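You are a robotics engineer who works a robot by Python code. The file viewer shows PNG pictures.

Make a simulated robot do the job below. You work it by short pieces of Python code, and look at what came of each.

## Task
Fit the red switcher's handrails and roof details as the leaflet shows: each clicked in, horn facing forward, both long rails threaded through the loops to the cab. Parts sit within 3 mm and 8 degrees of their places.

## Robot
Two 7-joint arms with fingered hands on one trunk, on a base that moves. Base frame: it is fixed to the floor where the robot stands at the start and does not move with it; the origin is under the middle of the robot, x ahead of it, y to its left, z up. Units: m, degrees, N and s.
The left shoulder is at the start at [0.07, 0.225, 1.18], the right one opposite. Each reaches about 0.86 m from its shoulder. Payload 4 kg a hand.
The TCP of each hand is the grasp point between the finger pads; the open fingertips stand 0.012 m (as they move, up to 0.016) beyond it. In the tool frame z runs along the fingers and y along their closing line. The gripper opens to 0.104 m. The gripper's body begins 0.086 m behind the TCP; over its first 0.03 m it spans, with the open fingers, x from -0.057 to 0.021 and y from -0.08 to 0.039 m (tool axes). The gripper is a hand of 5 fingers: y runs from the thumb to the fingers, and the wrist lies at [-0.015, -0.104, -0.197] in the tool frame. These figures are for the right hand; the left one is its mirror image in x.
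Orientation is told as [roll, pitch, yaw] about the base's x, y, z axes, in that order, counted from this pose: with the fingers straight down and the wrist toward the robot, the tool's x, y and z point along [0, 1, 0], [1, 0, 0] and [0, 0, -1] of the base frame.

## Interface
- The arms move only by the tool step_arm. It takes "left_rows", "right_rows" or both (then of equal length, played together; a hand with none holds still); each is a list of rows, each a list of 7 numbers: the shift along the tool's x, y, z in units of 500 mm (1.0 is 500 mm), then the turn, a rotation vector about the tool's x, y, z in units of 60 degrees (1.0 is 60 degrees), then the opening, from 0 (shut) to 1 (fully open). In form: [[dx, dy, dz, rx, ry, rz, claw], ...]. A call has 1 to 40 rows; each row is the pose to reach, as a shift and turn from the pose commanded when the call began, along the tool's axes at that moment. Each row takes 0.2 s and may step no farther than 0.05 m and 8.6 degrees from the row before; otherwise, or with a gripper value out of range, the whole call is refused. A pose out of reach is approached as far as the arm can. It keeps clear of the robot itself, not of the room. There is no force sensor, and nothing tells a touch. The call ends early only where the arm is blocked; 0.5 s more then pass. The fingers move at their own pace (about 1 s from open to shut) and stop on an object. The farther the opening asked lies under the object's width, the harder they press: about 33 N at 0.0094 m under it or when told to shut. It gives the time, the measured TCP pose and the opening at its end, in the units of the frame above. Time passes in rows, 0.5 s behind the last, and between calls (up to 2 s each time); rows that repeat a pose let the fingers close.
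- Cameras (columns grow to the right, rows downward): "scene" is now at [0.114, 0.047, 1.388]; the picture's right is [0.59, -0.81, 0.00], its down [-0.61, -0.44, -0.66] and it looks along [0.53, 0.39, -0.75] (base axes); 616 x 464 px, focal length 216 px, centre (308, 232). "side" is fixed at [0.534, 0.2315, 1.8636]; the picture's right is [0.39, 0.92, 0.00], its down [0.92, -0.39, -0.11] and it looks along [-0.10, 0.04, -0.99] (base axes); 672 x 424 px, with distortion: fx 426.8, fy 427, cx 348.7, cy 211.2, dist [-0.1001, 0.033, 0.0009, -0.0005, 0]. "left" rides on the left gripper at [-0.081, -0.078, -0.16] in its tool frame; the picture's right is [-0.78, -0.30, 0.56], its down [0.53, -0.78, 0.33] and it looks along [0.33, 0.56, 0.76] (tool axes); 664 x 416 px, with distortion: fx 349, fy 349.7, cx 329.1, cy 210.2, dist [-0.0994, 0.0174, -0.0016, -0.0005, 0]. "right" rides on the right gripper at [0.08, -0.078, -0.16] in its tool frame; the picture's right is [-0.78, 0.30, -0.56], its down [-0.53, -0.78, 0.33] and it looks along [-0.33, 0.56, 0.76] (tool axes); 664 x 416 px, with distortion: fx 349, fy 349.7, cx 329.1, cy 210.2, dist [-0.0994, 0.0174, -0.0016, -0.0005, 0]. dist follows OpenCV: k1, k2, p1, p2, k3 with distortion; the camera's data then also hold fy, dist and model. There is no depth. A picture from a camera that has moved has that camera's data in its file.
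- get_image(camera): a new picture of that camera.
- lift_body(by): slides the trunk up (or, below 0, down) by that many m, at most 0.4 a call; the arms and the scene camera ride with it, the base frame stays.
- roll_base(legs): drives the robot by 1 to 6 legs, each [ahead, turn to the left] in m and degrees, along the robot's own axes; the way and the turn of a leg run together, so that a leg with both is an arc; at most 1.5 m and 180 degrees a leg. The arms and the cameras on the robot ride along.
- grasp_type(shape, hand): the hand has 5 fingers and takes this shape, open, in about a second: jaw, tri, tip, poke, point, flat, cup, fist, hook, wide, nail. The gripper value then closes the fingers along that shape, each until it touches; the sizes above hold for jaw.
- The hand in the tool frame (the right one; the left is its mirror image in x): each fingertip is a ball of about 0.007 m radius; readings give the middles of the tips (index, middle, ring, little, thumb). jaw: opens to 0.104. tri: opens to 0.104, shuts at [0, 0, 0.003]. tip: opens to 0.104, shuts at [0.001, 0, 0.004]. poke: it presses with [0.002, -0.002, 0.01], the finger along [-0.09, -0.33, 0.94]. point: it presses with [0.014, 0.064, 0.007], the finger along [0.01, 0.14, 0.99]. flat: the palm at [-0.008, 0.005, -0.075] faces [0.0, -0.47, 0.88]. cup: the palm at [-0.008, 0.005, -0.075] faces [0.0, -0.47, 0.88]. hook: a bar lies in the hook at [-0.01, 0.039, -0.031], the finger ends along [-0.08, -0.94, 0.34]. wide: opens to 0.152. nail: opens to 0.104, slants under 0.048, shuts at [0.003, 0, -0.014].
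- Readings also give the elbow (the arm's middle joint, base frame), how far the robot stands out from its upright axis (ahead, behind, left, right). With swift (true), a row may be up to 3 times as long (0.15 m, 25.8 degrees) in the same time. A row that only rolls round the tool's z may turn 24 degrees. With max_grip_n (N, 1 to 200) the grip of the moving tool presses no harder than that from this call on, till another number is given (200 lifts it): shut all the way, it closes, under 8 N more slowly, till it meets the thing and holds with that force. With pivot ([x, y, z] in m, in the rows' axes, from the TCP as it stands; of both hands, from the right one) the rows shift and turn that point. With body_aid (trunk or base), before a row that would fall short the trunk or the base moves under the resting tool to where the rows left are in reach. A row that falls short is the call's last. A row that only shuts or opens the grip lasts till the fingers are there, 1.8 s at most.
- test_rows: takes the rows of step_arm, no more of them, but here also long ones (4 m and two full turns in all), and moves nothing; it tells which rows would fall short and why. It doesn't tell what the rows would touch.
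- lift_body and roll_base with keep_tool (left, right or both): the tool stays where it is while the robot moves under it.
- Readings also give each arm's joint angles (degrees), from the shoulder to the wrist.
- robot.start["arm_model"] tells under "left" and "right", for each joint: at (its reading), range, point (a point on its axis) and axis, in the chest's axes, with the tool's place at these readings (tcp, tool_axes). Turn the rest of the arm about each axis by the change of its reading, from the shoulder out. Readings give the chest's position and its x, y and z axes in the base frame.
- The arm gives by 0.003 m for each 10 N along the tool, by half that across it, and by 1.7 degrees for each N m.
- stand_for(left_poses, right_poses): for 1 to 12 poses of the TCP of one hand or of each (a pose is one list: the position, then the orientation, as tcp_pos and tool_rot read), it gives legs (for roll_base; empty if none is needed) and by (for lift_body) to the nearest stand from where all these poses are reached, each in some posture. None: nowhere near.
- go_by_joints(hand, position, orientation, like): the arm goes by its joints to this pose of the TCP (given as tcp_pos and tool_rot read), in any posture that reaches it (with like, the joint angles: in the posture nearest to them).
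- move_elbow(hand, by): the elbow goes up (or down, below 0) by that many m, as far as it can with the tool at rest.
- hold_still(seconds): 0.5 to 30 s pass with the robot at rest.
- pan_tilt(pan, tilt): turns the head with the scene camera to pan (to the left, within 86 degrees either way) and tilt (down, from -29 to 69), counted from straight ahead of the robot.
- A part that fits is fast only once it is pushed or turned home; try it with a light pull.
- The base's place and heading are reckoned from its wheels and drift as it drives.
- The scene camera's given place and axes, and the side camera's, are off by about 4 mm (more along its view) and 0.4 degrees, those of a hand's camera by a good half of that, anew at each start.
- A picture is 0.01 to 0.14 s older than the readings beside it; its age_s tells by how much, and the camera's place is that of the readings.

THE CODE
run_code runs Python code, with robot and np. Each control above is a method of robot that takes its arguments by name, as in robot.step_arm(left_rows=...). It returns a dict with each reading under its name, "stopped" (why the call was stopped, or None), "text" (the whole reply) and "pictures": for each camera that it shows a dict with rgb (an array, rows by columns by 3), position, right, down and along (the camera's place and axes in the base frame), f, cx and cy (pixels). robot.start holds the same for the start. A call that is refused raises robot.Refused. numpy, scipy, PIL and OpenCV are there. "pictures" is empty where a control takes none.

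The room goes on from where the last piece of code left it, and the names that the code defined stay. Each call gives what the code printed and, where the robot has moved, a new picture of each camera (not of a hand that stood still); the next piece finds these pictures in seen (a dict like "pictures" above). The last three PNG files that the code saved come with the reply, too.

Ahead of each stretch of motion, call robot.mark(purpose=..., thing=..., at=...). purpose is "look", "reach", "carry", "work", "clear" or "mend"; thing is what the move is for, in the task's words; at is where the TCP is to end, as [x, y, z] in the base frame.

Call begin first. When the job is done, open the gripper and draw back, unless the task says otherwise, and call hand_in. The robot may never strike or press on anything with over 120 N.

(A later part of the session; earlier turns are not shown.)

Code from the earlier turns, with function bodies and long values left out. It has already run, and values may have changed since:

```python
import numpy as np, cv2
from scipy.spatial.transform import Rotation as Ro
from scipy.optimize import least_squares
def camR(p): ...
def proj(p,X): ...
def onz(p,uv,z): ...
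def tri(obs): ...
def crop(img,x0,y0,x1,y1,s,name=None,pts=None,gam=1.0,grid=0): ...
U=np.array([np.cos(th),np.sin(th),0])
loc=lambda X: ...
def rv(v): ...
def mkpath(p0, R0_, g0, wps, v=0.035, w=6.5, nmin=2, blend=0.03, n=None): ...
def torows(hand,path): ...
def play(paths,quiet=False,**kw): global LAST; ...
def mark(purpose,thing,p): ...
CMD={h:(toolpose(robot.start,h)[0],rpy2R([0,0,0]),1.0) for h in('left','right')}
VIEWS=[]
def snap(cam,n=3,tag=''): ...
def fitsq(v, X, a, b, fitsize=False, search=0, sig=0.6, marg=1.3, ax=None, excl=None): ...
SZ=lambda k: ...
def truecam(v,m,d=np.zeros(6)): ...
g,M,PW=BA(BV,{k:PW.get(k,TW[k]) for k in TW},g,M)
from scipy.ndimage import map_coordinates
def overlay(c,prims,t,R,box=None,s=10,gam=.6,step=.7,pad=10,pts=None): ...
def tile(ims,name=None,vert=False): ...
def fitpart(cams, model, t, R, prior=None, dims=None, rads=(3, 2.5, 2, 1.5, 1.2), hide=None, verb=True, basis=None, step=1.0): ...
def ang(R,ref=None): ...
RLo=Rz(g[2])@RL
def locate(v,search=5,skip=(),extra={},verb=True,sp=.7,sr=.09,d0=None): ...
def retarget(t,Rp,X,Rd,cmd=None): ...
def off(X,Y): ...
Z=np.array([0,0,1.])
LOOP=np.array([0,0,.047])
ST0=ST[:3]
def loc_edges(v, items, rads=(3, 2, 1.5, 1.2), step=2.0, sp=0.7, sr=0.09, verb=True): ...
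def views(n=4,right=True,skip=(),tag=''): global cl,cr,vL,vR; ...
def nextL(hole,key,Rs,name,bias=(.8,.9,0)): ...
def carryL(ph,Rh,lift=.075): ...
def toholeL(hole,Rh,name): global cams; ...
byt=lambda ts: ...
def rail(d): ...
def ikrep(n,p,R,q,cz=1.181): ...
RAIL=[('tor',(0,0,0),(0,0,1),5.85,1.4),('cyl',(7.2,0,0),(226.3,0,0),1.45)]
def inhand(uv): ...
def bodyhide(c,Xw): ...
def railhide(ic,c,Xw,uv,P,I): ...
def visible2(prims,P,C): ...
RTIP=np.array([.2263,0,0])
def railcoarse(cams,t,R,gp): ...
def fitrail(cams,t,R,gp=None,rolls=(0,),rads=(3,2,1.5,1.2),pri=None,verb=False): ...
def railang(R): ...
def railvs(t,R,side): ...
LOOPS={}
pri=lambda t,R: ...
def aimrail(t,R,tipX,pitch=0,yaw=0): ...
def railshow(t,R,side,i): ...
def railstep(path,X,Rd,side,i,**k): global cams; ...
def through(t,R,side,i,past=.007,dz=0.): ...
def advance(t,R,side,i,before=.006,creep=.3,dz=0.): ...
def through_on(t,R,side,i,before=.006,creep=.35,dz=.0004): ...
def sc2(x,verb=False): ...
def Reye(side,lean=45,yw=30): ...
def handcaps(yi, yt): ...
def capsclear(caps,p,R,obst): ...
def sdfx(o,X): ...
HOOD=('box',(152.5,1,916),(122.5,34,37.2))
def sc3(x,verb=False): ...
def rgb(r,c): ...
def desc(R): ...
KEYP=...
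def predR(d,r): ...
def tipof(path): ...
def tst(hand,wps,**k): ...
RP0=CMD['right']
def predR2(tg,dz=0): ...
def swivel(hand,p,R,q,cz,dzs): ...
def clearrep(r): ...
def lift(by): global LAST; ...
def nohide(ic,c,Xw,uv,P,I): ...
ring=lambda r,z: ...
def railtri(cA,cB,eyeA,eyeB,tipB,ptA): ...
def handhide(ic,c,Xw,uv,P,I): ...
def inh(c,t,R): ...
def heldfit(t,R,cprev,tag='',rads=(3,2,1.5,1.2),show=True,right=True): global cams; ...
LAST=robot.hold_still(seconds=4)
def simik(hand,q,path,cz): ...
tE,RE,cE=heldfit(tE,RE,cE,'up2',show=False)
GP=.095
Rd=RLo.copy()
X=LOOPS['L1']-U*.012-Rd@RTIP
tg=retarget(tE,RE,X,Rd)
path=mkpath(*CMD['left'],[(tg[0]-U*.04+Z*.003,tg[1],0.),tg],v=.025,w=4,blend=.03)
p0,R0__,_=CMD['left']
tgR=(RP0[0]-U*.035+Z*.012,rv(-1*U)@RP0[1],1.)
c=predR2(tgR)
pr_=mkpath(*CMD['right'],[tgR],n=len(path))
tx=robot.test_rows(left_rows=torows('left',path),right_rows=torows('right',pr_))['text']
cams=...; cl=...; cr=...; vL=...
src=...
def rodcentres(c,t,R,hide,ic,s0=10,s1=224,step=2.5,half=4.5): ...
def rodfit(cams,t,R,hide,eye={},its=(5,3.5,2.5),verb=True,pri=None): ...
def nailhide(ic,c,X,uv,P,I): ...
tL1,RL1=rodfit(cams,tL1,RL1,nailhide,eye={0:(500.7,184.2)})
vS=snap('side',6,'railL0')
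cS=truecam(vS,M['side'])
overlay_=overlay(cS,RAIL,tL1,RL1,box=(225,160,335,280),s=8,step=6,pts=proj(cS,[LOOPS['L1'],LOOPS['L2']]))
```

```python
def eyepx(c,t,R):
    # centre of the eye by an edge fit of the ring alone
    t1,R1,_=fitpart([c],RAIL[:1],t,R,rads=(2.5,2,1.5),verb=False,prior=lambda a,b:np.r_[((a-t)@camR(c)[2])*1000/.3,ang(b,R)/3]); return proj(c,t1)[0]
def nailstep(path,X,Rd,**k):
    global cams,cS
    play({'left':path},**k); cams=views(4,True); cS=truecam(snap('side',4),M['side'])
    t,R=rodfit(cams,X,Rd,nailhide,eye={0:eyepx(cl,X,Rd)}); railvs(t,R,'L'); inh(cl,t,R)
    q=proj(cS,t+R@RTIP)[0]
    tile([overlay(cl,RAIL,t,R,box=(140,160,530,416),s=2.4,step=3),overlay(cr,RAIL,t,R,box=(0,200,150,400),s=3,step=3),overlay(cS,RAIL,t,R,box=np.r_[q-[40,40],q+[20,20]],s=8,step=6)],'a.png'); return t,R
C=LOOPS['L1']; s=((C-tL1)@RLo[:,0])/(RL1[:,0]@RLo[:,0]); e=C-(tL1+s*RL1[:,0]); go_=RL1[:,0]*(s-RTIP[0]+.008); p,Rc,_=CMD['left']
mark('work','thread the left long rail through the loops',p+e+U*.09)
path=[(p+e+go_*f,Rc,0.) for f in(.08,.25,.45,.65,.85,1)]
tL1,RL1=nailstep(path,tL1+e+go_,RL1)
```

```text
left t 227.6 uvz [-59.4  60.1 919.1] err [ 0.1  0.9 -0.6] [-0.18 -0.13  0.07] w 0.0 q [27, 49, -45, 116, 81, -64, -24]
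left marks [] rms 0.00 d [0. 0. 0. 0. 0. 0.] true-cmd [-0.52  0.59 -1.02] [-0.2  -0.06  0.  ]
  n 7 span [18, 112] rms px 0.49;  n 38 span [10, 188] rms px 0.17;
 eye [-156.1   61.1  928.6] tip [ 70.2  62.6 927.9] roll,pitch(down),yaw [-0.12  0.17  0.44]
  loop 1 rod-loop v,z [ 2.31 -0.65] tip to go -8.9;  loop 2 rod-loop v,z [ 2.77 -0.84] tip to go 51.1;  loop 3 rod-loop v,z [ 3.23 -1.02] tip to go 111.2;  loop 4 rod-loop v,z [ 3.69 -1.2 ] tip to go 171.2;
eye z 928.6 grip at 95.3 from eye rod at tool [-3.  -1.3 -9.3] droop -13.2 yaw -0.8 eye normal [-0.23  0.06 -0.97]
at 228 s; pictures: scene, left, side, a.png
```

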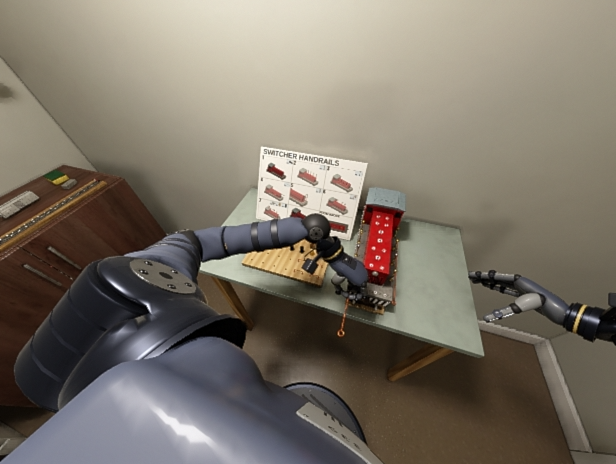

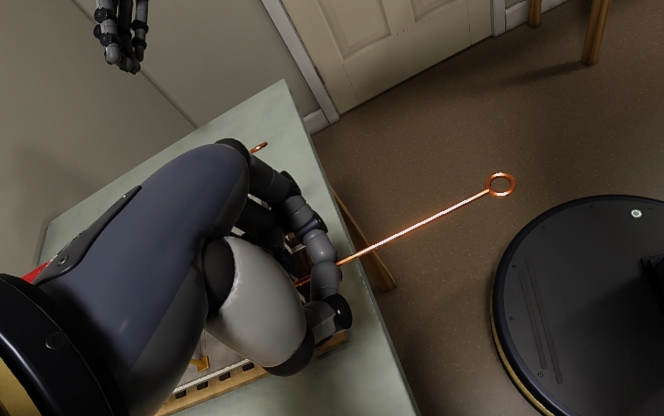

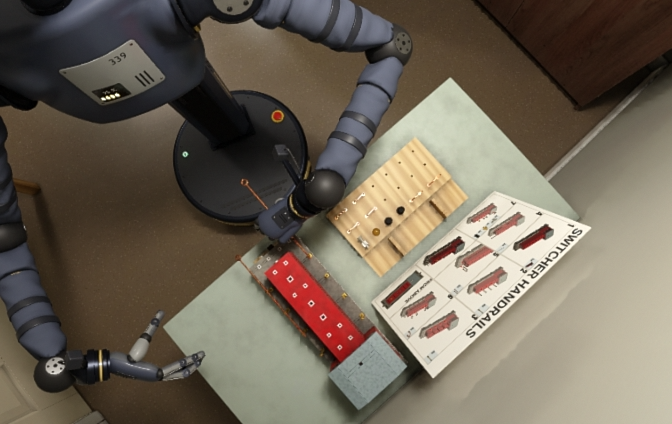

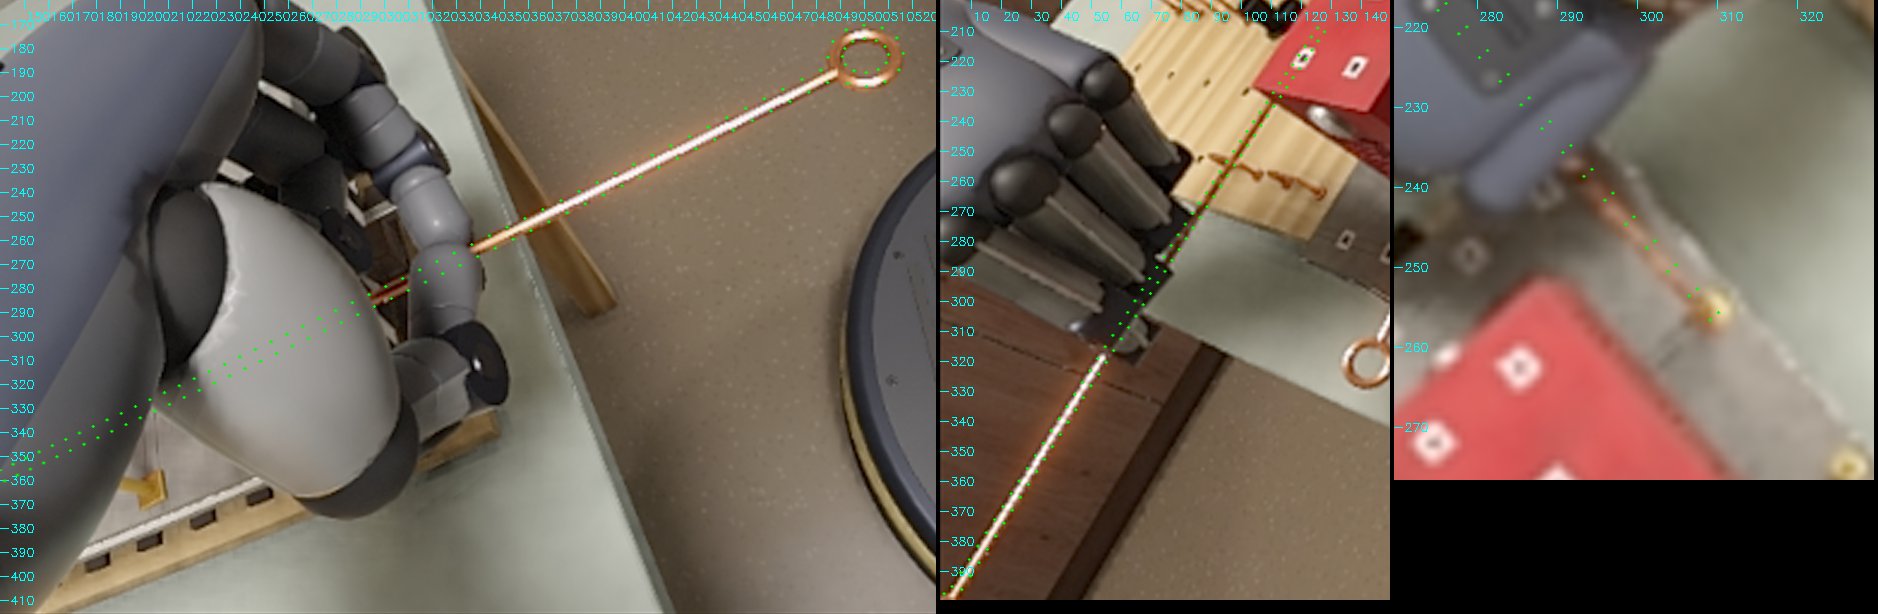

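```python
src=src.replace('<2.2): continue','<3.4): continue').replace("m<18 or np.linalg.norm(a-b)>.35*m or np.linalg.norm(a-b)>35","m<18 or np.linalg.norm(a-b)>.5*m or np.linalg.norm(a-b)>40").replace("h=wpx[i]+half;","h=wpx[i]+(half if wpx[i]>.9 else min(half,2.3));").replace("    return m|((Xt[:,0]>-17)&(Xt[:,0]<32))","    return m|((Xt[:,0]>-17)&(Xt[:,0]<32)) if ic==1 else (Xt[:,0]>-28)&(Xt[:,0]<68)")
open('lib17.py','w').write(src); exec(src)
vL['c']=None; c0=cl
cl=loc_edges(vL,[(ST0,PW['L1']+Z*.00235,RLo)],rads=(3,2,1.5),step=1.)
print(ST0, LOOP, (LOOPS['L1']-PW['L1'])*1000)
for cs in ([c0,cr],[c0,cr,cS],[cl,cr],[cl,cr,cS]):
    cams=cs; t_,R__=rodfit(cs,tL1,RL1,nailhide,eye={0:eyepx(cs[0],tL1,RL1)}); railvs(t_,R__,'L')
overlay_=overlay(cl,ST0,PW['L1']+Z*.00235,RLo,box=(170,340,230,390),s=12); tile([overlay_,overlay(cS,RAIL,t_,R__,box=(235,170,320,265),s=8,step=6)],'a.png')
```

```text
<string>:27: RuntimeWarning: Mean of empty slice.
numpy/_core/_methods.py:144: RuntimeWarning: invalid value encountered in scalar divide
  ret = ret.dtype.type(ret / rcount)
edges 0 rms nan d [0. 0. 0. 0. 0. 0.] true-cmd [-0.52  0.59 -1.02]
[('box', (0, 0, -0.7), (4.6, 4.6, 0.7)), ('cyl', (0, 0, 0), (0, 0, 42.2), 1.74), ('tor', (0, 0, 47), (1, 0, 0), 3.8, 1.0)] [0.    0.    0.047] [ 0.    0.   49.35]
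  n 6 span [18, 112] rms px 0.58;  n 41 span [10, 190] rms px 0.17;
 eye [-155.9   61.   928.6] tip [ 70.4  62.7 927.8] roll,pitch(down),yaw [-0.12  0.22  0.5 ]
  loop 1 rod-loop v,z [ 2.47 -0.77] tip to go -9.1;  loop 2 rod-loop v,z [ 3.   -0.99] tip to go 50.9;  loop 3 rod-loop v,z [ 3.53 -1.22] tip to go 111.0;  loop 4 rod-loop v,z [ 4.06 -1.45] tip to go 171.0;
  n 5 span [72, 112] rms px 0.25;  n 42 span [10, 188] rms px 0.18;  n 30 span [10, 212] rms px 0.24;
 eye [-156.    60.8  928.7] tip [ 70.3  62.7 927.7] roll,pitch(down),yaw [-0.12  0.26  0.54]
  loop 1 rod-loop v,z [ 2.43 -0.86] tip to go -9.1;  loop 2 rod-loop v,z [ 3.   -1.12] tip to go 51.0;  loop 3 rod-loop v,z [ 3.57 -1.39] tip to go 111.0;  loop 4 rod-loop v,z [ 4.13 -1.66] tip to go 171.1;
  n 6 span [18, 112] rms px 0.58;  n 41 span [10, 190] rms px 0.17;
 eye [-155.9   61.   928.6] tip [ 70.4  62.7 927.8] roll,pitch(down),yaw [-0.12  0.22  0.5 ]
  loop 1 rod-loop v,z [ 2.47 -0.77] tip to go -9.1;  loop 2 rod-loop v,z [ 3.   -0.99] tip to go 50.9;  loop 3 rod-loop v,z [ 3.53 -1.22] tip to go 111.0;  loop 4 rod-loop v,z [ 4.06 -1.45] tip to go 171.0;
  n 5 span [72, 112] rms px 0.25;  n 42 span [10, 188] rms px 0.18;  n 30 span [10, 212] rms px 0.24;
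 eye [-156.    60.8  928.7] tip [ 70.3  62.7 927.7] roll,pitch(down),yaw [-0.12  0.26  0.54]
  loop 1 rod-loop v,z [ 2.43 -0.86] tip to go -9.1;  loop 2 rod-loop v,z [ 3.   -1.12] tip to go 51.0;  loop 3 rod-loop v,z [ 3.57 -1.39] tip to go 111.0;  loop 4 rod-loop v,z [ 4.13 -1.66] tip to go 171.1;
at 228 s; pictures: a.png
```

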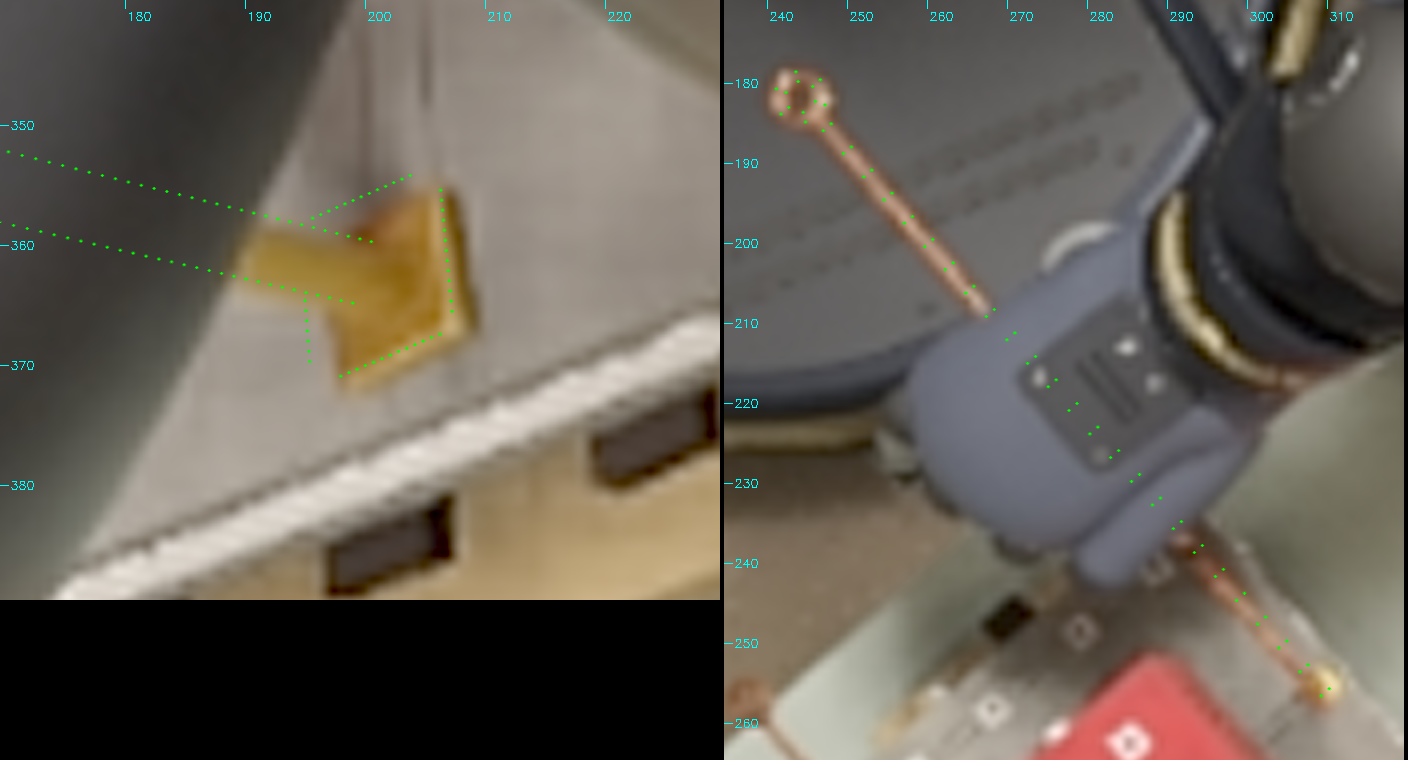

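```python
src2='''
def footlocate(v,keys,mask):
    c=truecam(v,M['left']); ex={}
    for k in keys:
        t0=PW[k]+Z*.00235; q=proj(c,t0)[0]
        if not(10<q[0]<650 and 10<q[1]<408) or mask(q[None])[0]: continue
        hd=lambda ic,c_,Xw,uv,P,I:mask(uv)
        t1,R1,_=fitpart([c],ST0,t0,RLo,rads=(3,2.5,2,1.5,1.2),verb=False,hide=hd,step=.7,prior=lambda a,b:np.r_[(a-t0)[2]*1000/.05,ang(b,RLo)/.1])
        print('  foot',k,off(t1,t0),round(FITQ)); ex[k]=(proj(c,t1-Z*.00235)[0],.25)
    return locate(v,extra=ex)
NAILM=cv2.fillPoly(np.zeros((416,664),np.uint8),[np.array([(0,270),(30,280),(150,170),(215,137),(245,137),(300,170),(335,235),(345,270),(356,320),(345,335),(315,365),(290,381),(262,376),(203,337),(175,390),(158,416),(0,416)],np.int32)],1)>0
def nailmask(uv):
    q=np.round(uv).astype(int); ok=(q[:,0]>=0)&(q[:,0]<664)&(q[:,1]>=0)&(q[:,1]<416); o=np.ones(len(q),bool); o[ok]=NAILM[q[ok,1],q[ok,0]]; return o
'''
open('lib18.py','w').write(src2); exec(src2)
cl=footlocate(vL,['L1','L2','L3'],nailmask)
for k in('E1','E2','G1a','G1b','B','G2a'):
    cc,q,_=fitsq(cS,PW[k],*SZ(k),marg=1.0); print(k,round(q,2),off(onz(cS,cc,PW[k][2])[0],PW[k]),end=' ')
print()
cams=[cl,cr]; t_,R__=rodfit(cams,tL1,RL1,nailhide,eye={0:eyepx(cl,tL1,RL1)}); railvs(t_,R__,'L'); inh(cl,t_,R__)
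t2,R2,_=fitpart([cl],RAIL,t_,R__,rads=(1.5,1.2),hide=lambda ic,c,X,uv,P,I:nailhide(0,c,X,uv,P,I),prior=lambda a,b:((a+b@[.11,0,0]-cr['position'])@np.cross(R__[:,0],t_-cr['position'])/np.linalg.norm(np.cross(R__[:,0],t_-cr['position']))*1000/.1,b[:,0]@np.cross(R__[:,0],t_-cr['position'])/np.linalg.norm(np.cross(R__[:,0],t_-cr['position']))*1000)); railvs(t2,R2,'L'); inh(cl,t2,R2)
tile([overlay(cl,RAIL,t_,R__,box=(280,235,390,295),s=9,step=2,gam=.5),overlay(cl,RAIL,t_,R__,box=(450,165,525,215),s=9,step=2)],'a.png')
```

```text
foot L1 [-1.63  1.48 -0.  ] 46
left marks ['L1'] rms 0.05 d [ 0.99 -0.62  0.95  0.   -0.04 -0.03] true-cmd [ 0.22 -0.32 -0.07] [-0.21 -0.1  -0.03]
E1 0.76 [-0.2   0.08  0.  ] E2 0.91 [-0.3  -0.42  0.  ] G1a 0.94 [0.19 0.17 0.  ] G1b 0.95 [ 0.03 -0.01  0.  ] B 0.97 [0.08 0.12 0.  ] G2a 0.93 [-0.25 -0.17  0.  ] 
  n 6 span [18, 112] rms px 0.27;  n 42 span [10, 188] rms px 0.24;
 eye [-154.9   60.8  928.8] tip [ 71.4  60.1 929.2] roll,pitch(down),yaw [-0.12 -0.1  -0.1 ]
  loop 1 rod-loop v,z [-0.04  0.58] tip to go -10.1;  loop 2 rod-loop v,z [-0.14  0.69] tip to go 49.9;  loop 3 rod-loop v,z [-0.25  0.8 ] tip to go 110.0;  loop 4 rod-loop v,z [-0.35  0.9 ] tip to go 170.0;
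eye z 928.8 grip at 94.8 from eye rod at tool [-3.  -1.1 -8.9] droop -13.4 yaw -0.3 eye normal [-0.23  0.06 -0.97]
fit n [175] rms 0.78 moved [-0.02  0.08 -0.08 -2.56 -0.71  0.28] sd [0.05 0.09 0.13 0.96 0.34 0.04] []
  loop 1 rod-loop v,z [ 1.13 -0.07] tip to go -10.1;  loop 2 rod-loop v,z [ 1.32 -0.12] tip to go 49.9;  loop 3 rod-loop v,z [ 1.52 -0.17] tip to go 110.0;  loop 4 rod-loop v,z [ 1.71 -0.22] tip to go 170.0;
eye z 928.7 grip at 94.7 from eye rod at tool [-3.  -1.6 -8.6] droop -13.3 yaw -0.6 eye normal [-0.23  0.01 -0.97]
at 228 s; pictures: a.png
```

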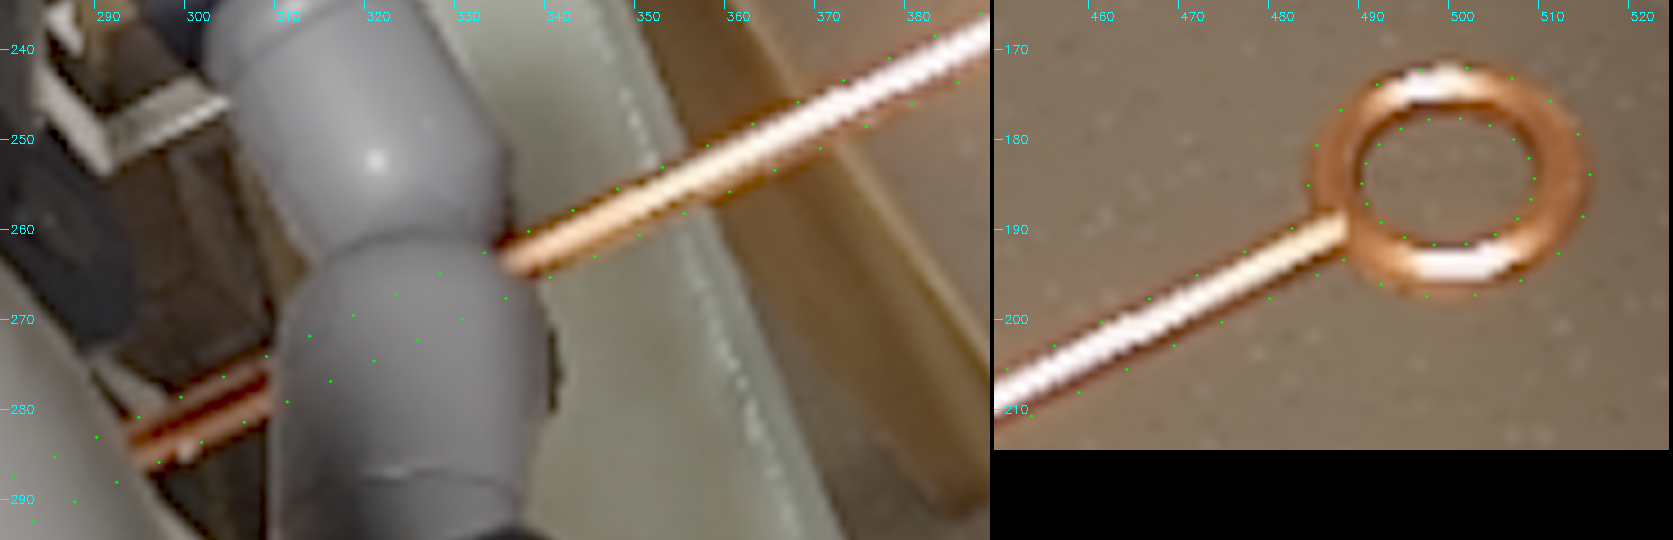

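```python
def nailstep(path,X,Rd,**k):
    global cams,cS,cl
    play({'left':path},**k); cams=views(4,True); cS=truecam(snap('side',4),M['side'])
    cl=footlocate(vL,['L1','L2','L3'],nailmask); cams=[cl,cr]
    t,R=rodfit(cams,X,Rd,nailhide,eye={0:eyepx(cl,X,Rd)}); railvs(t,R,'L')
    n=np.cross(R[:,0],t-cr['position']); n/=np.linalg.norm(n); t_=t
    t2,R2,_=fitpart([cl],RAIL,t,R,rads=(1.5,1.2),verb=False,hide=lambda ic,c,X,uv,P,I:nailhide(0,c,X,uv,P,I),prior=lambda a,b:((a+b@[.11,0,0]-cr['position'])@n*1000/.1,b[:,0]@n*1000)); railvs(t2,R2,'L')
    t=(t+t2)/2; R=Ro.from_matrix([R,R2]).mean().as_matrix(); inh(cl,t,R)
    q=proj(cS,t+R@RTIP)[0]
    tile([overlay(cl,RAIL,t,R,box=(140,160,530,416),s=2.4,step=3),overlay(cr,RAIL,t,R,box=(0,200,150,400),s=3,step=3),overlay(cS,RAIL,t,R,box=np.r_[q-[40,40],q+[20,20]],s=10,step=6)],'a.png'); return t,R
tL1=(t_+t2)/2; RL1=Ro.from_matrix([R__,R2]).mean().as_matrix()
C=LOOPS['L2']; s=((C-tL1)@RLo[:,0])/(RL1[:,0]@RLo[:,0]); e=C-(tL1+s*RL1[:,0]); go_=RL1[:,0]*(s-RTIP[0]-.005); p,Rc,_=CMD['left']
path=mkpath(p,Rc,0.,[(p+e+go_,Rc,0.)],v=.011)
tL1,RL1=nailstep(path,tL1+e+go_,RL1)
```

```text
left t 229.1 uvz [-14.3  58.3 918.8] err [ 0.3 -0.3 -0.6] [-0.18 -0.03 -0.04] w 0.0 q [31, 46, -44, 107, 85, -67, -30]
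left marks [] rms 0.00 d [0. 0. 0. 0. 0. 0.] true-cmd [-0.58  0.05 -0.22] [-0.15  0.01 -0.09]
left marks [] rms 0.00 d [0. 0. 0. 0. 0. 0.] true-cmd [-0.58  0.05 -0.22] [-0.15  0.01 -0.09]
  n 15 span [10, 115] rms px 0.15;  n 28 span [10, 80] rms px 0.14;
 eye [-111.    60.2  927.9] tip [115.3  60.1 929.4] roll,pitch(down),yaw [-1.45 -0.39  0.05]
  loop 1 rod-loop v,z [-0.03  0.46] tip to go -54.0;  loop 2 rod-loop v,z [0.02 0.87] tip to go 6.0;  loop 3 rod-loop v,z [0.07 1.27] tip to go 66.1;  loop 4 rod-loop v,z [0.12 1.68] tip to go 126.1;
  loop 1 rod-loop v,z [ 0.89 -0.07] tip to go -54.0;  loop 2 rod-loop v,z [1.19 0.2 ] tip to go 6.0;  loop 3 rod-loop v,z [1.49 0.47] tip to go 66.1;  loop 4 rod-loop v,z [1.79 0.74] tip to go 126.1;
eye z 927.8 grip at 95.0 from eye rod at tool [-3.  -1.3 -8.8] droop -13.8 yaw -0.6 eye normal [-0.24  0.01 -0.97]
at 229 s; pictures: scene, left, side, a.png
```

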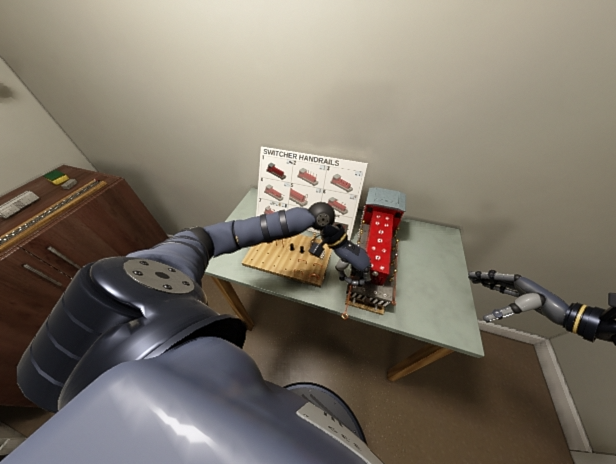

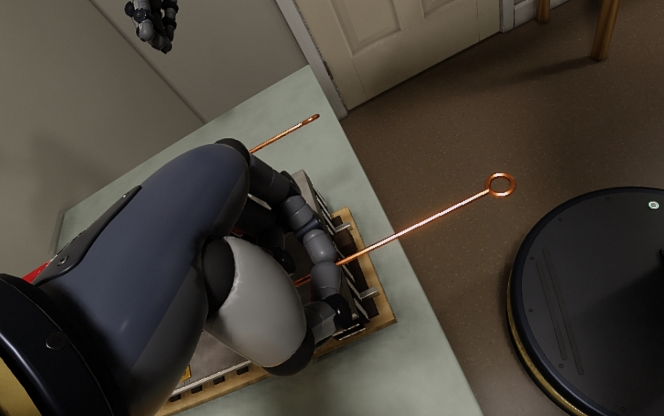

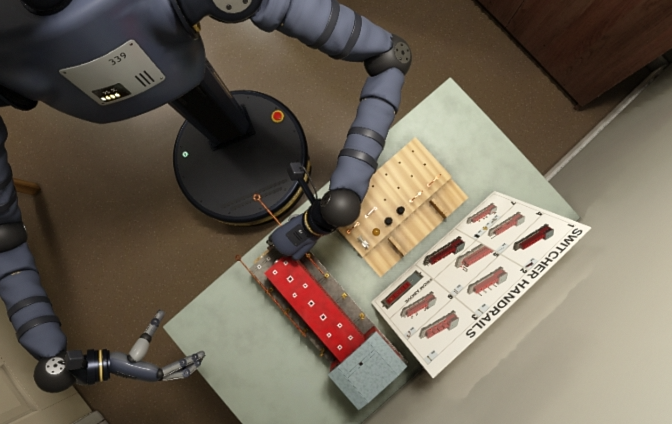

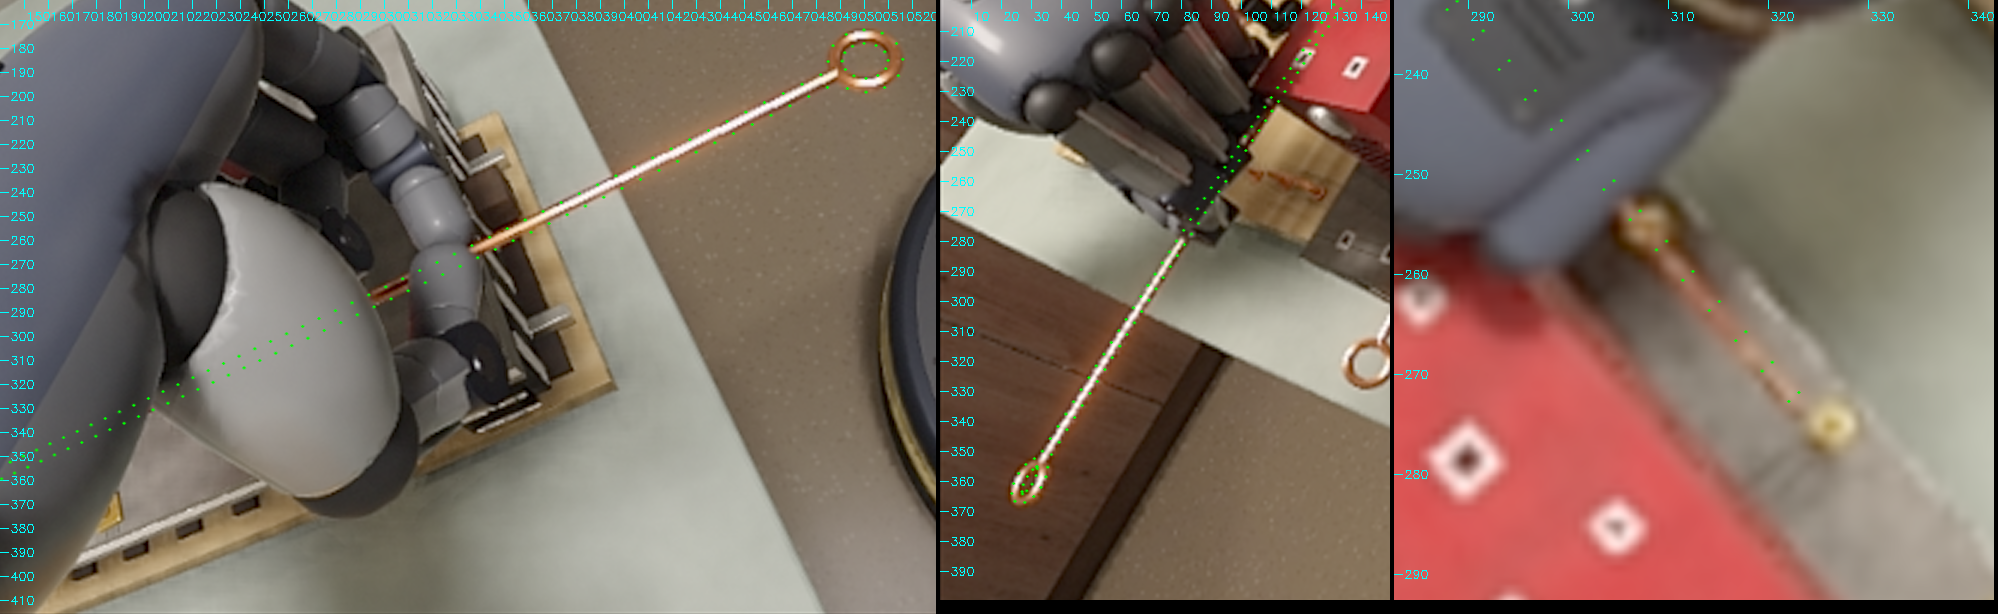

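```python
def capsprims(caps): return [('cyl',A,B,r) for A,B,r in caps if np.linalg.norm(A-B)>1]+[('sph',B,r) for A,B,r in caps]
def drawcaps(c,ct,caps,box,s):
    im=crop(c['f32'],*box,s,gam=.5,grid=10)
    for A,B,r in caps:
        for X in(A,B):
            Xw=ct['tp']+ct['tR']@X/1000; q=proj(c,Xw)[0]; rr=r/1000*c['f']/((Xw-c['position'])@camR(c)[2])
            cv2.circle(im,(int((q[0]-box[0]+.5)*s),int((q[1]-box[1]+.5)*s)),int(rr*s),(0,255,0),1,cv2.LINE_AA)
    return im
NC=[(np.array([-3,5.5,-13.]),np.array([-3,22,-19.]),7.5),(np.array([-3,22,-19.]),np.array([-4,36,-36.]),9),(np.array([-4,36,-36.]),np.array([-5,30,-76.]),10)]+handcaps(4,-8)[8:]
vv=[v for v in VIEWS if v['tag']=='up2']; cA=truecam(vv[0],M['left']); cB=truecam(vv[1],M['right'])
vC=snap('scene',6); cC=truecam(vC,M['scene'])
tile([drawcaps(cr,cl,NC,(20,180,140,300),6),drawcaps(cB,cA,NC,(0,140,120,260),6)],'a.png')
tile([drawcaps(cl,cl,NC,(200,130,360,300),4),drawcaps(cC,cl,NC,(325,240,395,305),10)],'b.png')
```

```text
at 229 s; pictures: a.png, b.png
```

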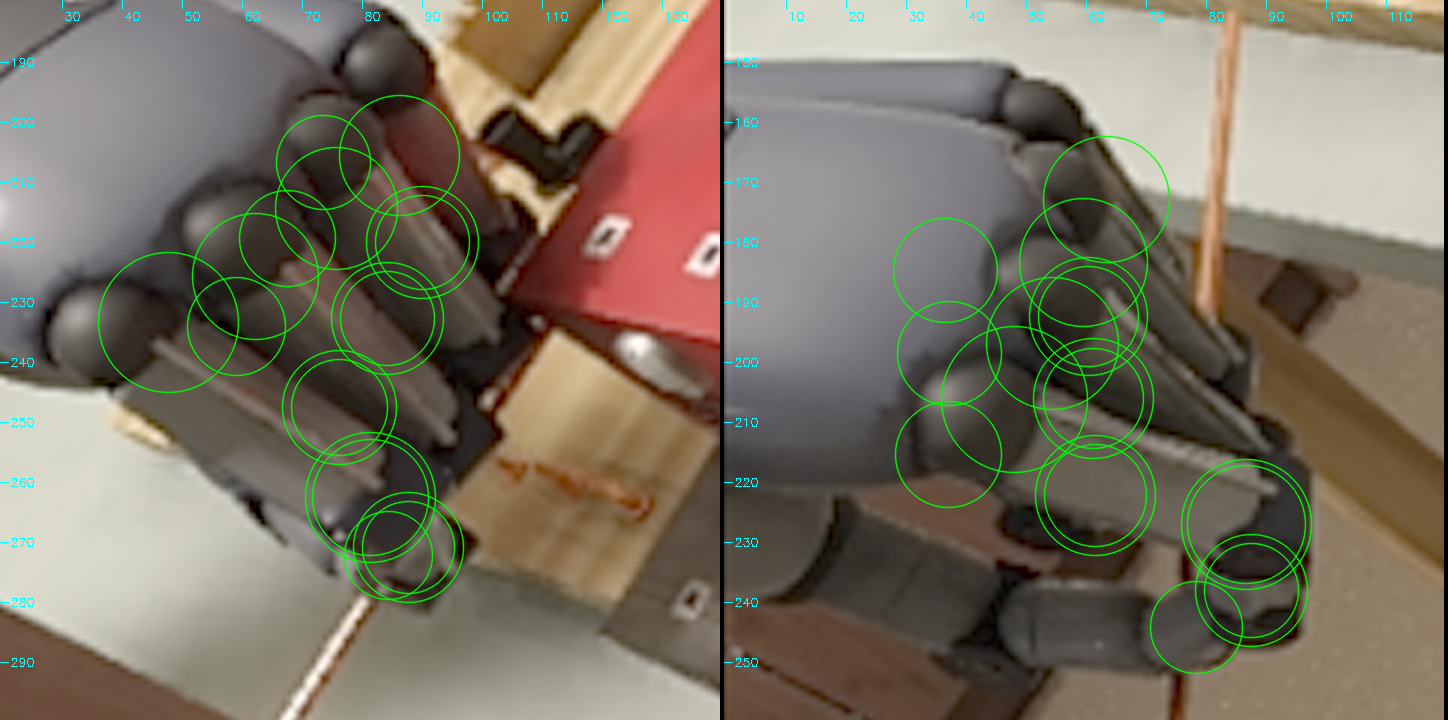

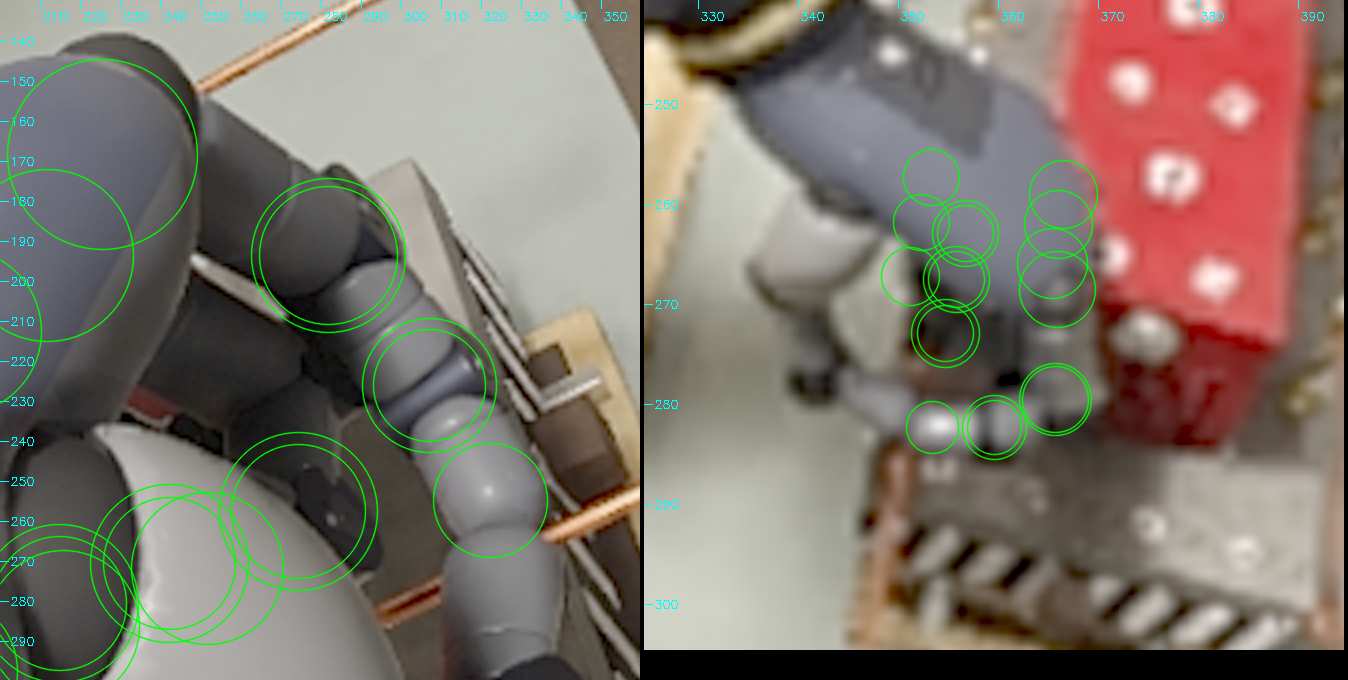

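```python
def intool(c,ct):
    d=dict(c); d['position']=ct['tR'].T@(c['position']-ct['tp']); d['right'],d['down'],d['along']=camR(c)@ct['tR']; return d
T1,T2,TL=intool(cr,cl),intool(cB,cA),intool(cl,cl)
for n,a,b in[('iPIP',(82,263),(87,227)),('mPIP',(93,251),(86,215)),('rPIP',(101,233),(80,198)),('lPIP',(102,216),(72,181)),('iMCP',(35,236),(42,210)),('mMCP',(59,218),(55,187)),('rMCP',(74,202),(56,170)),('lMCP',(84,190),(54,158))]:
    X,res=tri([(T1,a),(T2,b)]); print(n,(X*1000).round(0),res,'loco',(loc(cl['tp']+cl['tR']@X)*1000).round(0),'left px',proj(TL,X).round(0))
```

```text
iPIP [ -4.  36. -35.] [array([-0.05, -0.24]), array([0.15, 0.21])] loco [-11.  25. 956.] left px [[282. 194.]]
mPIP [ 13.  29. -34.] [array([-0.11, -0.56]), array([0.35, 0.48])] loco [  5.  31. 951.] left px [[264. 223.]]
rPIP [ 33.  20. -38.] [array([-0.16, -0.8 ]), array([0.5 , 0.72])] loco [ 26.  40. 950.] left px [[234. 253.]]
lPIP [ 47.  17. -51.] [array([-0.26, -1.24]), array([0.78, 1.14])] loco [ 42.  43. 958.] left px [[199. 266.]]
iMCP [-14.  33. -82.] [array([-0.01, -0.05]), array([0.03, 0.04])] loco [ -10.   30. 1004.] left px [[228. 142.]]
mMCP [  9.  38. -82.] [array([0.03, 0.15]), array([-0.09, -0.14])] loco [ 13.  25. 999.] left px [[190. 167.]]
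rMCP [ 30.  33. -83.] [array([0.01, 0.05]), array([-0.03, -0.05])] loco [ 33.  30. 995.] left px [[160. 202.]]
lMCP [ 47.  25. -84.] [array([-0.02, -0.1 ]), array([0.06, 0.1 ])] loco [ 50.  37. 992.] left px [[137. 234.]]
at 229 s; pictures: none, as the robot has not moved
```

```python
A_=np.array
CURL=[(A_([13,30,-35.]),A_([9,38,-82.]),9),(A_([32,22,-38.]),A_([30,33,-83.]),9),(A_([46,18,-51.]),A_([47,25,-84.]),8),(A_([13,30,-35.]),A_([10,4,-36.]),8.5),(A_([32,22,-38.]),A_([27,0,-42.]),8.5)]
NC=[(A_([-3,5.5,-13.]),A_([-3,22,-19.]),8),(A_([-3,22,-19.]),A_([-4,36,-35.]),9),(A_([-4,36,-35.]),A_([-14,33,-82.]),10)]+CURL
p,Rc,_=CMD['left']; G=tL1+RL1@[.095,0,0]
def leanpose(lean,adv,dz=-.0005):
    D=rv(-lean*RL1[:,0]); return G+D@(p-G)+U*adv+Z*dz,D@Rc,0.
for lean in(0,10,20,25,30):
    print(lean,[round(float(capsclear(NC,*leanpose(lean,a)[:2],[HOOD])[0]),1) for a in(0,.01,.02,.026,.032)])
path=[leanpose(l,a,dz) for l,a,dz in[(2,0,-.0002),(6,0,-.0004),(11,0,-.0005),(16,.0005,-.0005),(21,.001,-.0005),(25,.0015,-.0005),(27,.002,-.0005)]]
print(robot.test_rows(left_rows=torows('left',path+[leanpose(27,.028)]))['text'][:100])
for q,e_ in simik('left',LAST['left_joint angles'],path+[leanpose(27,.028)],1.274)[-2:]: print(q.round(0),e_.round(2))
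```

```text
0 [-4.1, -6.0, -6.0, -10.6, -10.6]
10 [-0.4, -1.9, -3.8, -5.7, -5.7]
20 [4.0, 3.1, 0.8, -0.0, -0.0]
25 [6.5, 5.8, 3.7, 3.1, 3.1]
30 [9.1, 8.5, 6.7, 6.2, 6.1]
every row is in reach
left fingertips at the last pose, as now bent (base frame): [[0.448, 0.136, 0.
[ 14.  46. -31. 100. 111. -57. -64.] [0.15 0.46 1.05]
[ 18.  44. -31.  95. 112. -60. -65.] [0.16 0.45 1.05]
at 229 s; pictures: scene, side
```

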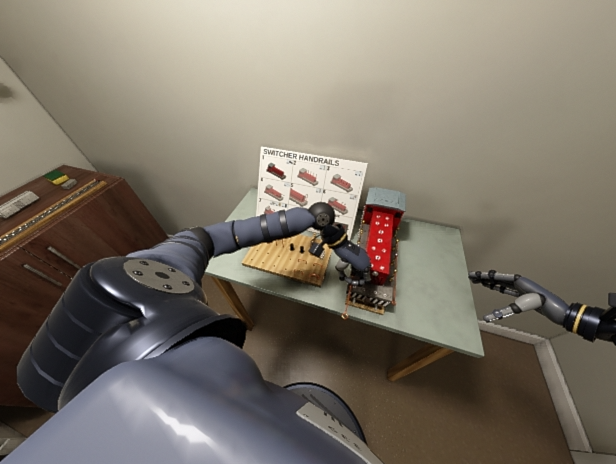

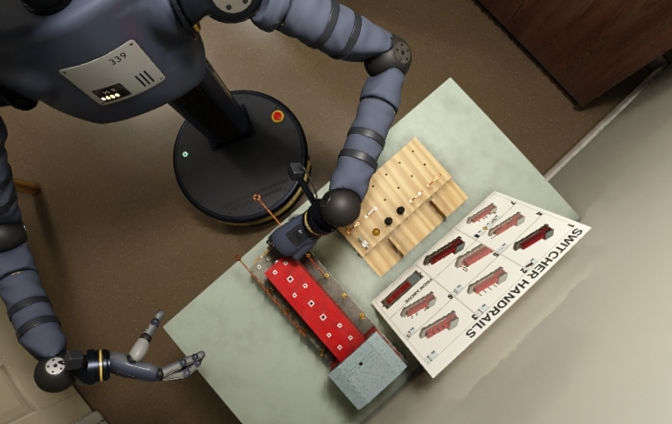

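```python
D=rv(-27*RL1[:,0])
tL1,RL1=nailstep(path,tL1+U*.002-Z*.0005,D@RL1)
```

```text
left t 230.9 uvz [-13.1  54.3 919.5] err [-0.5 -0.4 -1.3] [ 0.01 -0.11  0.07] w 0.0 q [14, 46, -30, 101, 110, -57, -64]
left marks ['G3b'] rms 0.04 d [-0.35 -0.12 -5.47 -0.    0.11 -0.01] true-cmd [-1.64  0.1  -6.48] [ 0.11 -0.04  0.13]
  foot L2 [-1.92  1.38  0.  ] 44
left marks ['G3b', 'L2'] rms 0.24 d [10.58 -3.61 -4.07  0.07  1.04 -0.21] true-cmd [ 7.59 -6.72 -5.09] [ 0.48  0.82 -0.07]
  n 19 span [20, 122] rms px 0.22;  n 27 span [10, 88] rms px 0.08;
 eye [-110.4   59.2  928.2] tip [115.9  60.7 927.2] roll,pitch(down),yaw [-29.67   0.26   0.45]
  loop 1 rod-loop v,z [ 0.17 -1.15] tip to go -54.7;  loop 2 rod-loop v,z [ 0.64 -1.42] tip to go 5.4;  loop 3 rod-loop v,z [ 1.11 -1.69] tip to go 65.4;  loop 4 rod-loop v,z [ 1.58 -1.96] tip to go 125.5;
  loop 1 rod-loop v,z [ 0.13 -1.14] tip to go -55.1;  loop 2 rod-loop v,z [ 0.57 -1.39] tip to go 5.0;  loop 3 rod-loop v,z [ 1.01 -1.64] tip to go 65.1;  loop 4 rod-loop v,z [ 1.45 -1.88] tip to go 125.1;
eye z 928.2 grip at 106.2 from eye rod at tool [ -3.   -4.4 -16.1] droop -14.2 yaw -0.6 eye normal [-0.24  0.04 -0.97]
at 231 s; pictures: scene, left, side, a.png
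```

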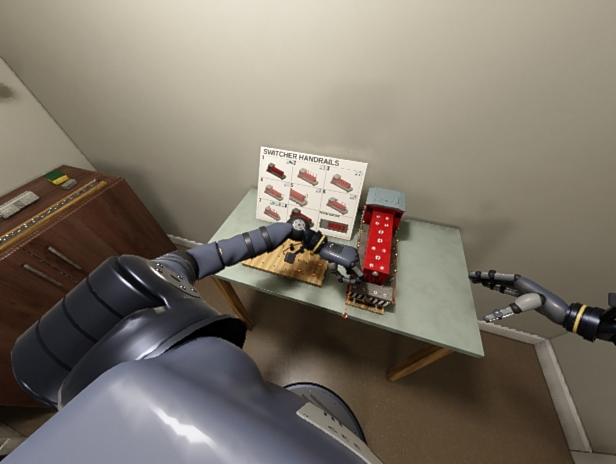

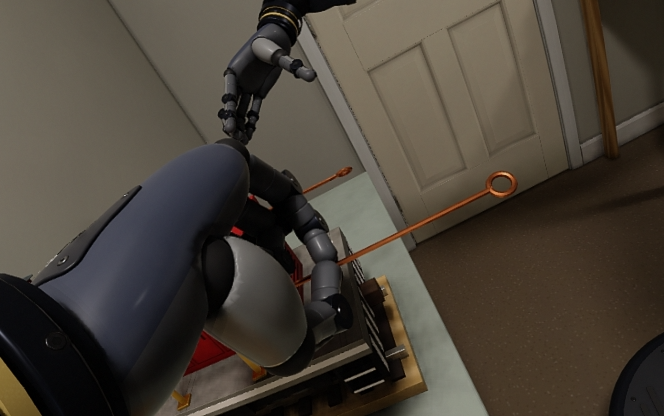

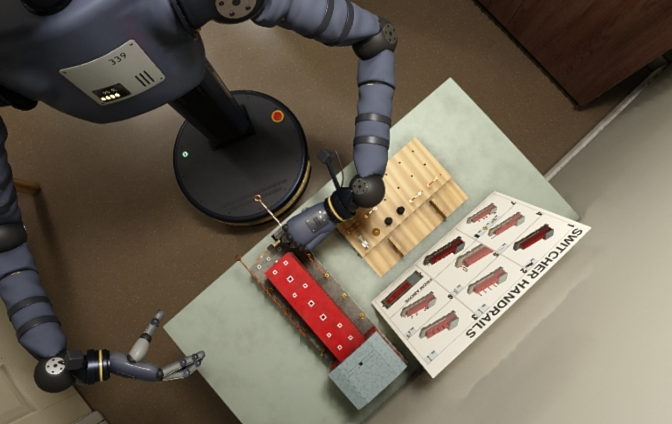

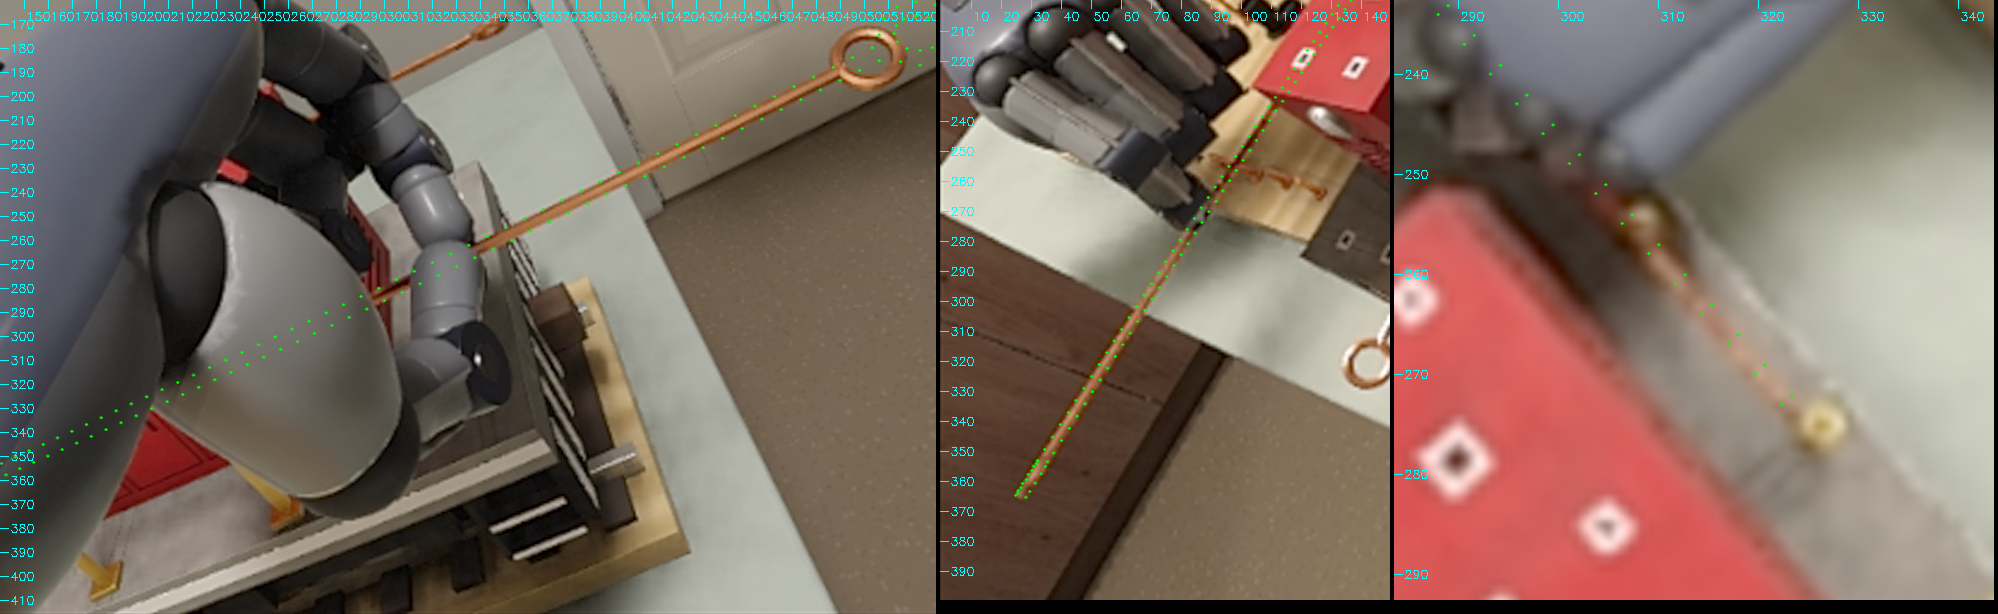

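```python
src2=src2.replace("    return locate(v,extra=ex)","    return locate(v,extra=ex,skip=[k for k in HK if mask(proj(c,PW[k]))[0]])")
open('lib18.py','w').write(src2); exec(src2)
def nailfit(X,Rd):
    global cams,cl
    cl=footlocate(vL,['L1','L2','L3'],nailmask); cams=[cl,cr]
    t,R=rodfit(cams,X,Rd,nailhide,eye={0:eyepx(cl,X,Rd)}); railvs(t,R,'L')
    n=np.cross(R[:,0],t-cr['position']); n/=np.linalg.norm(n)
    t2,R2,_=fitpart([cl],RAIL,t,R,rads=(1.5,1.2),verb=False,hide=lambda ic,c,X,uv,P,I:nailhide(0,c,X,uv,P,I),prior=lambda a,b:((a+b@[.11,0,0]-cr['position'])@n*1000/.1,b[:,0]@n*1000)); railvs(t2,R2,'L')
    t=(t+t2)/2; R=Ro.from_matrix([R,R2]).mean().as_matrix(); inh(cl,t,R)
    q=proj(cS,t+R@RTIP)[0]
    tile([overlay(cl,RAIL,t,R,box=(140,160,530,416),s=2.4,step=3),overlay(cr,RAIL,t,R,box=(0,200,150,400),s=3,step=3),overlay(cS,RAIL,t,R,box=np.r_[q-[40,40],q+[20,20]],s=10,step=6)],'a.png'); return t,R
def nailstep(path,X,Rd,**k):
    global cS
    play({'left':path},**k); views(4,True,skip=()); cS=truecam(snap('side',4),M['side']); return nailfit(X,Rd)
tL1,RL1=nailfit(tL1,RL1)
```

```text
foot L2 [-1.92  1.38  0.  ] 44
left marks ['L2'] rms 0.04 d [ 0.6  -0.04  0.99  0.01 -0.04 -0.01] true-cmd [-0.71 -0.13 -0.03] [ 0.08 -0.18  0.13]
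  n 21 span [10, 118] rms px 0.09;  n 25 span [10, 82] rms px 0.11;
 eye [-111.6   60.2  927.7] tip [114.7  58.6 928.1] roll,pitch(down),yaw [-27.22  -0.09  -0.33]
  loop 1 rod-loop v,z [-1.23 -0.59] tip to go -53.4;  loop 2 rod-loop v,z [-1.58 -0.49] tip to go 6.6;  loop 3 rod-loop v,z [-1.93 -0.4 ] tip to go 66.7;  loop 4 rod-loop v,z [-2.28 -0.3 ] tip to go 126.7;
  loop 1 rod-loop v,z [-1.17 -0.63] tip to go -52.7;  loop 2 rod-loop v,z [-1.49 -0.55] tip to go 7.3;  loop 3 rod-loop v,z [-1.81 -0.46] tip to go 67.4;  loop 4 rod-loop v,z [-2.13 -0.38] tip to go 127.4;
eye z 927.7 grip at 97.6 from eye rod at tool [-3.  -0.7 -8.1] droop -13.1 yaw -0.2 eye normal [-0.23  0.06 -0.97]
at 231 s; pictures: a.png
```

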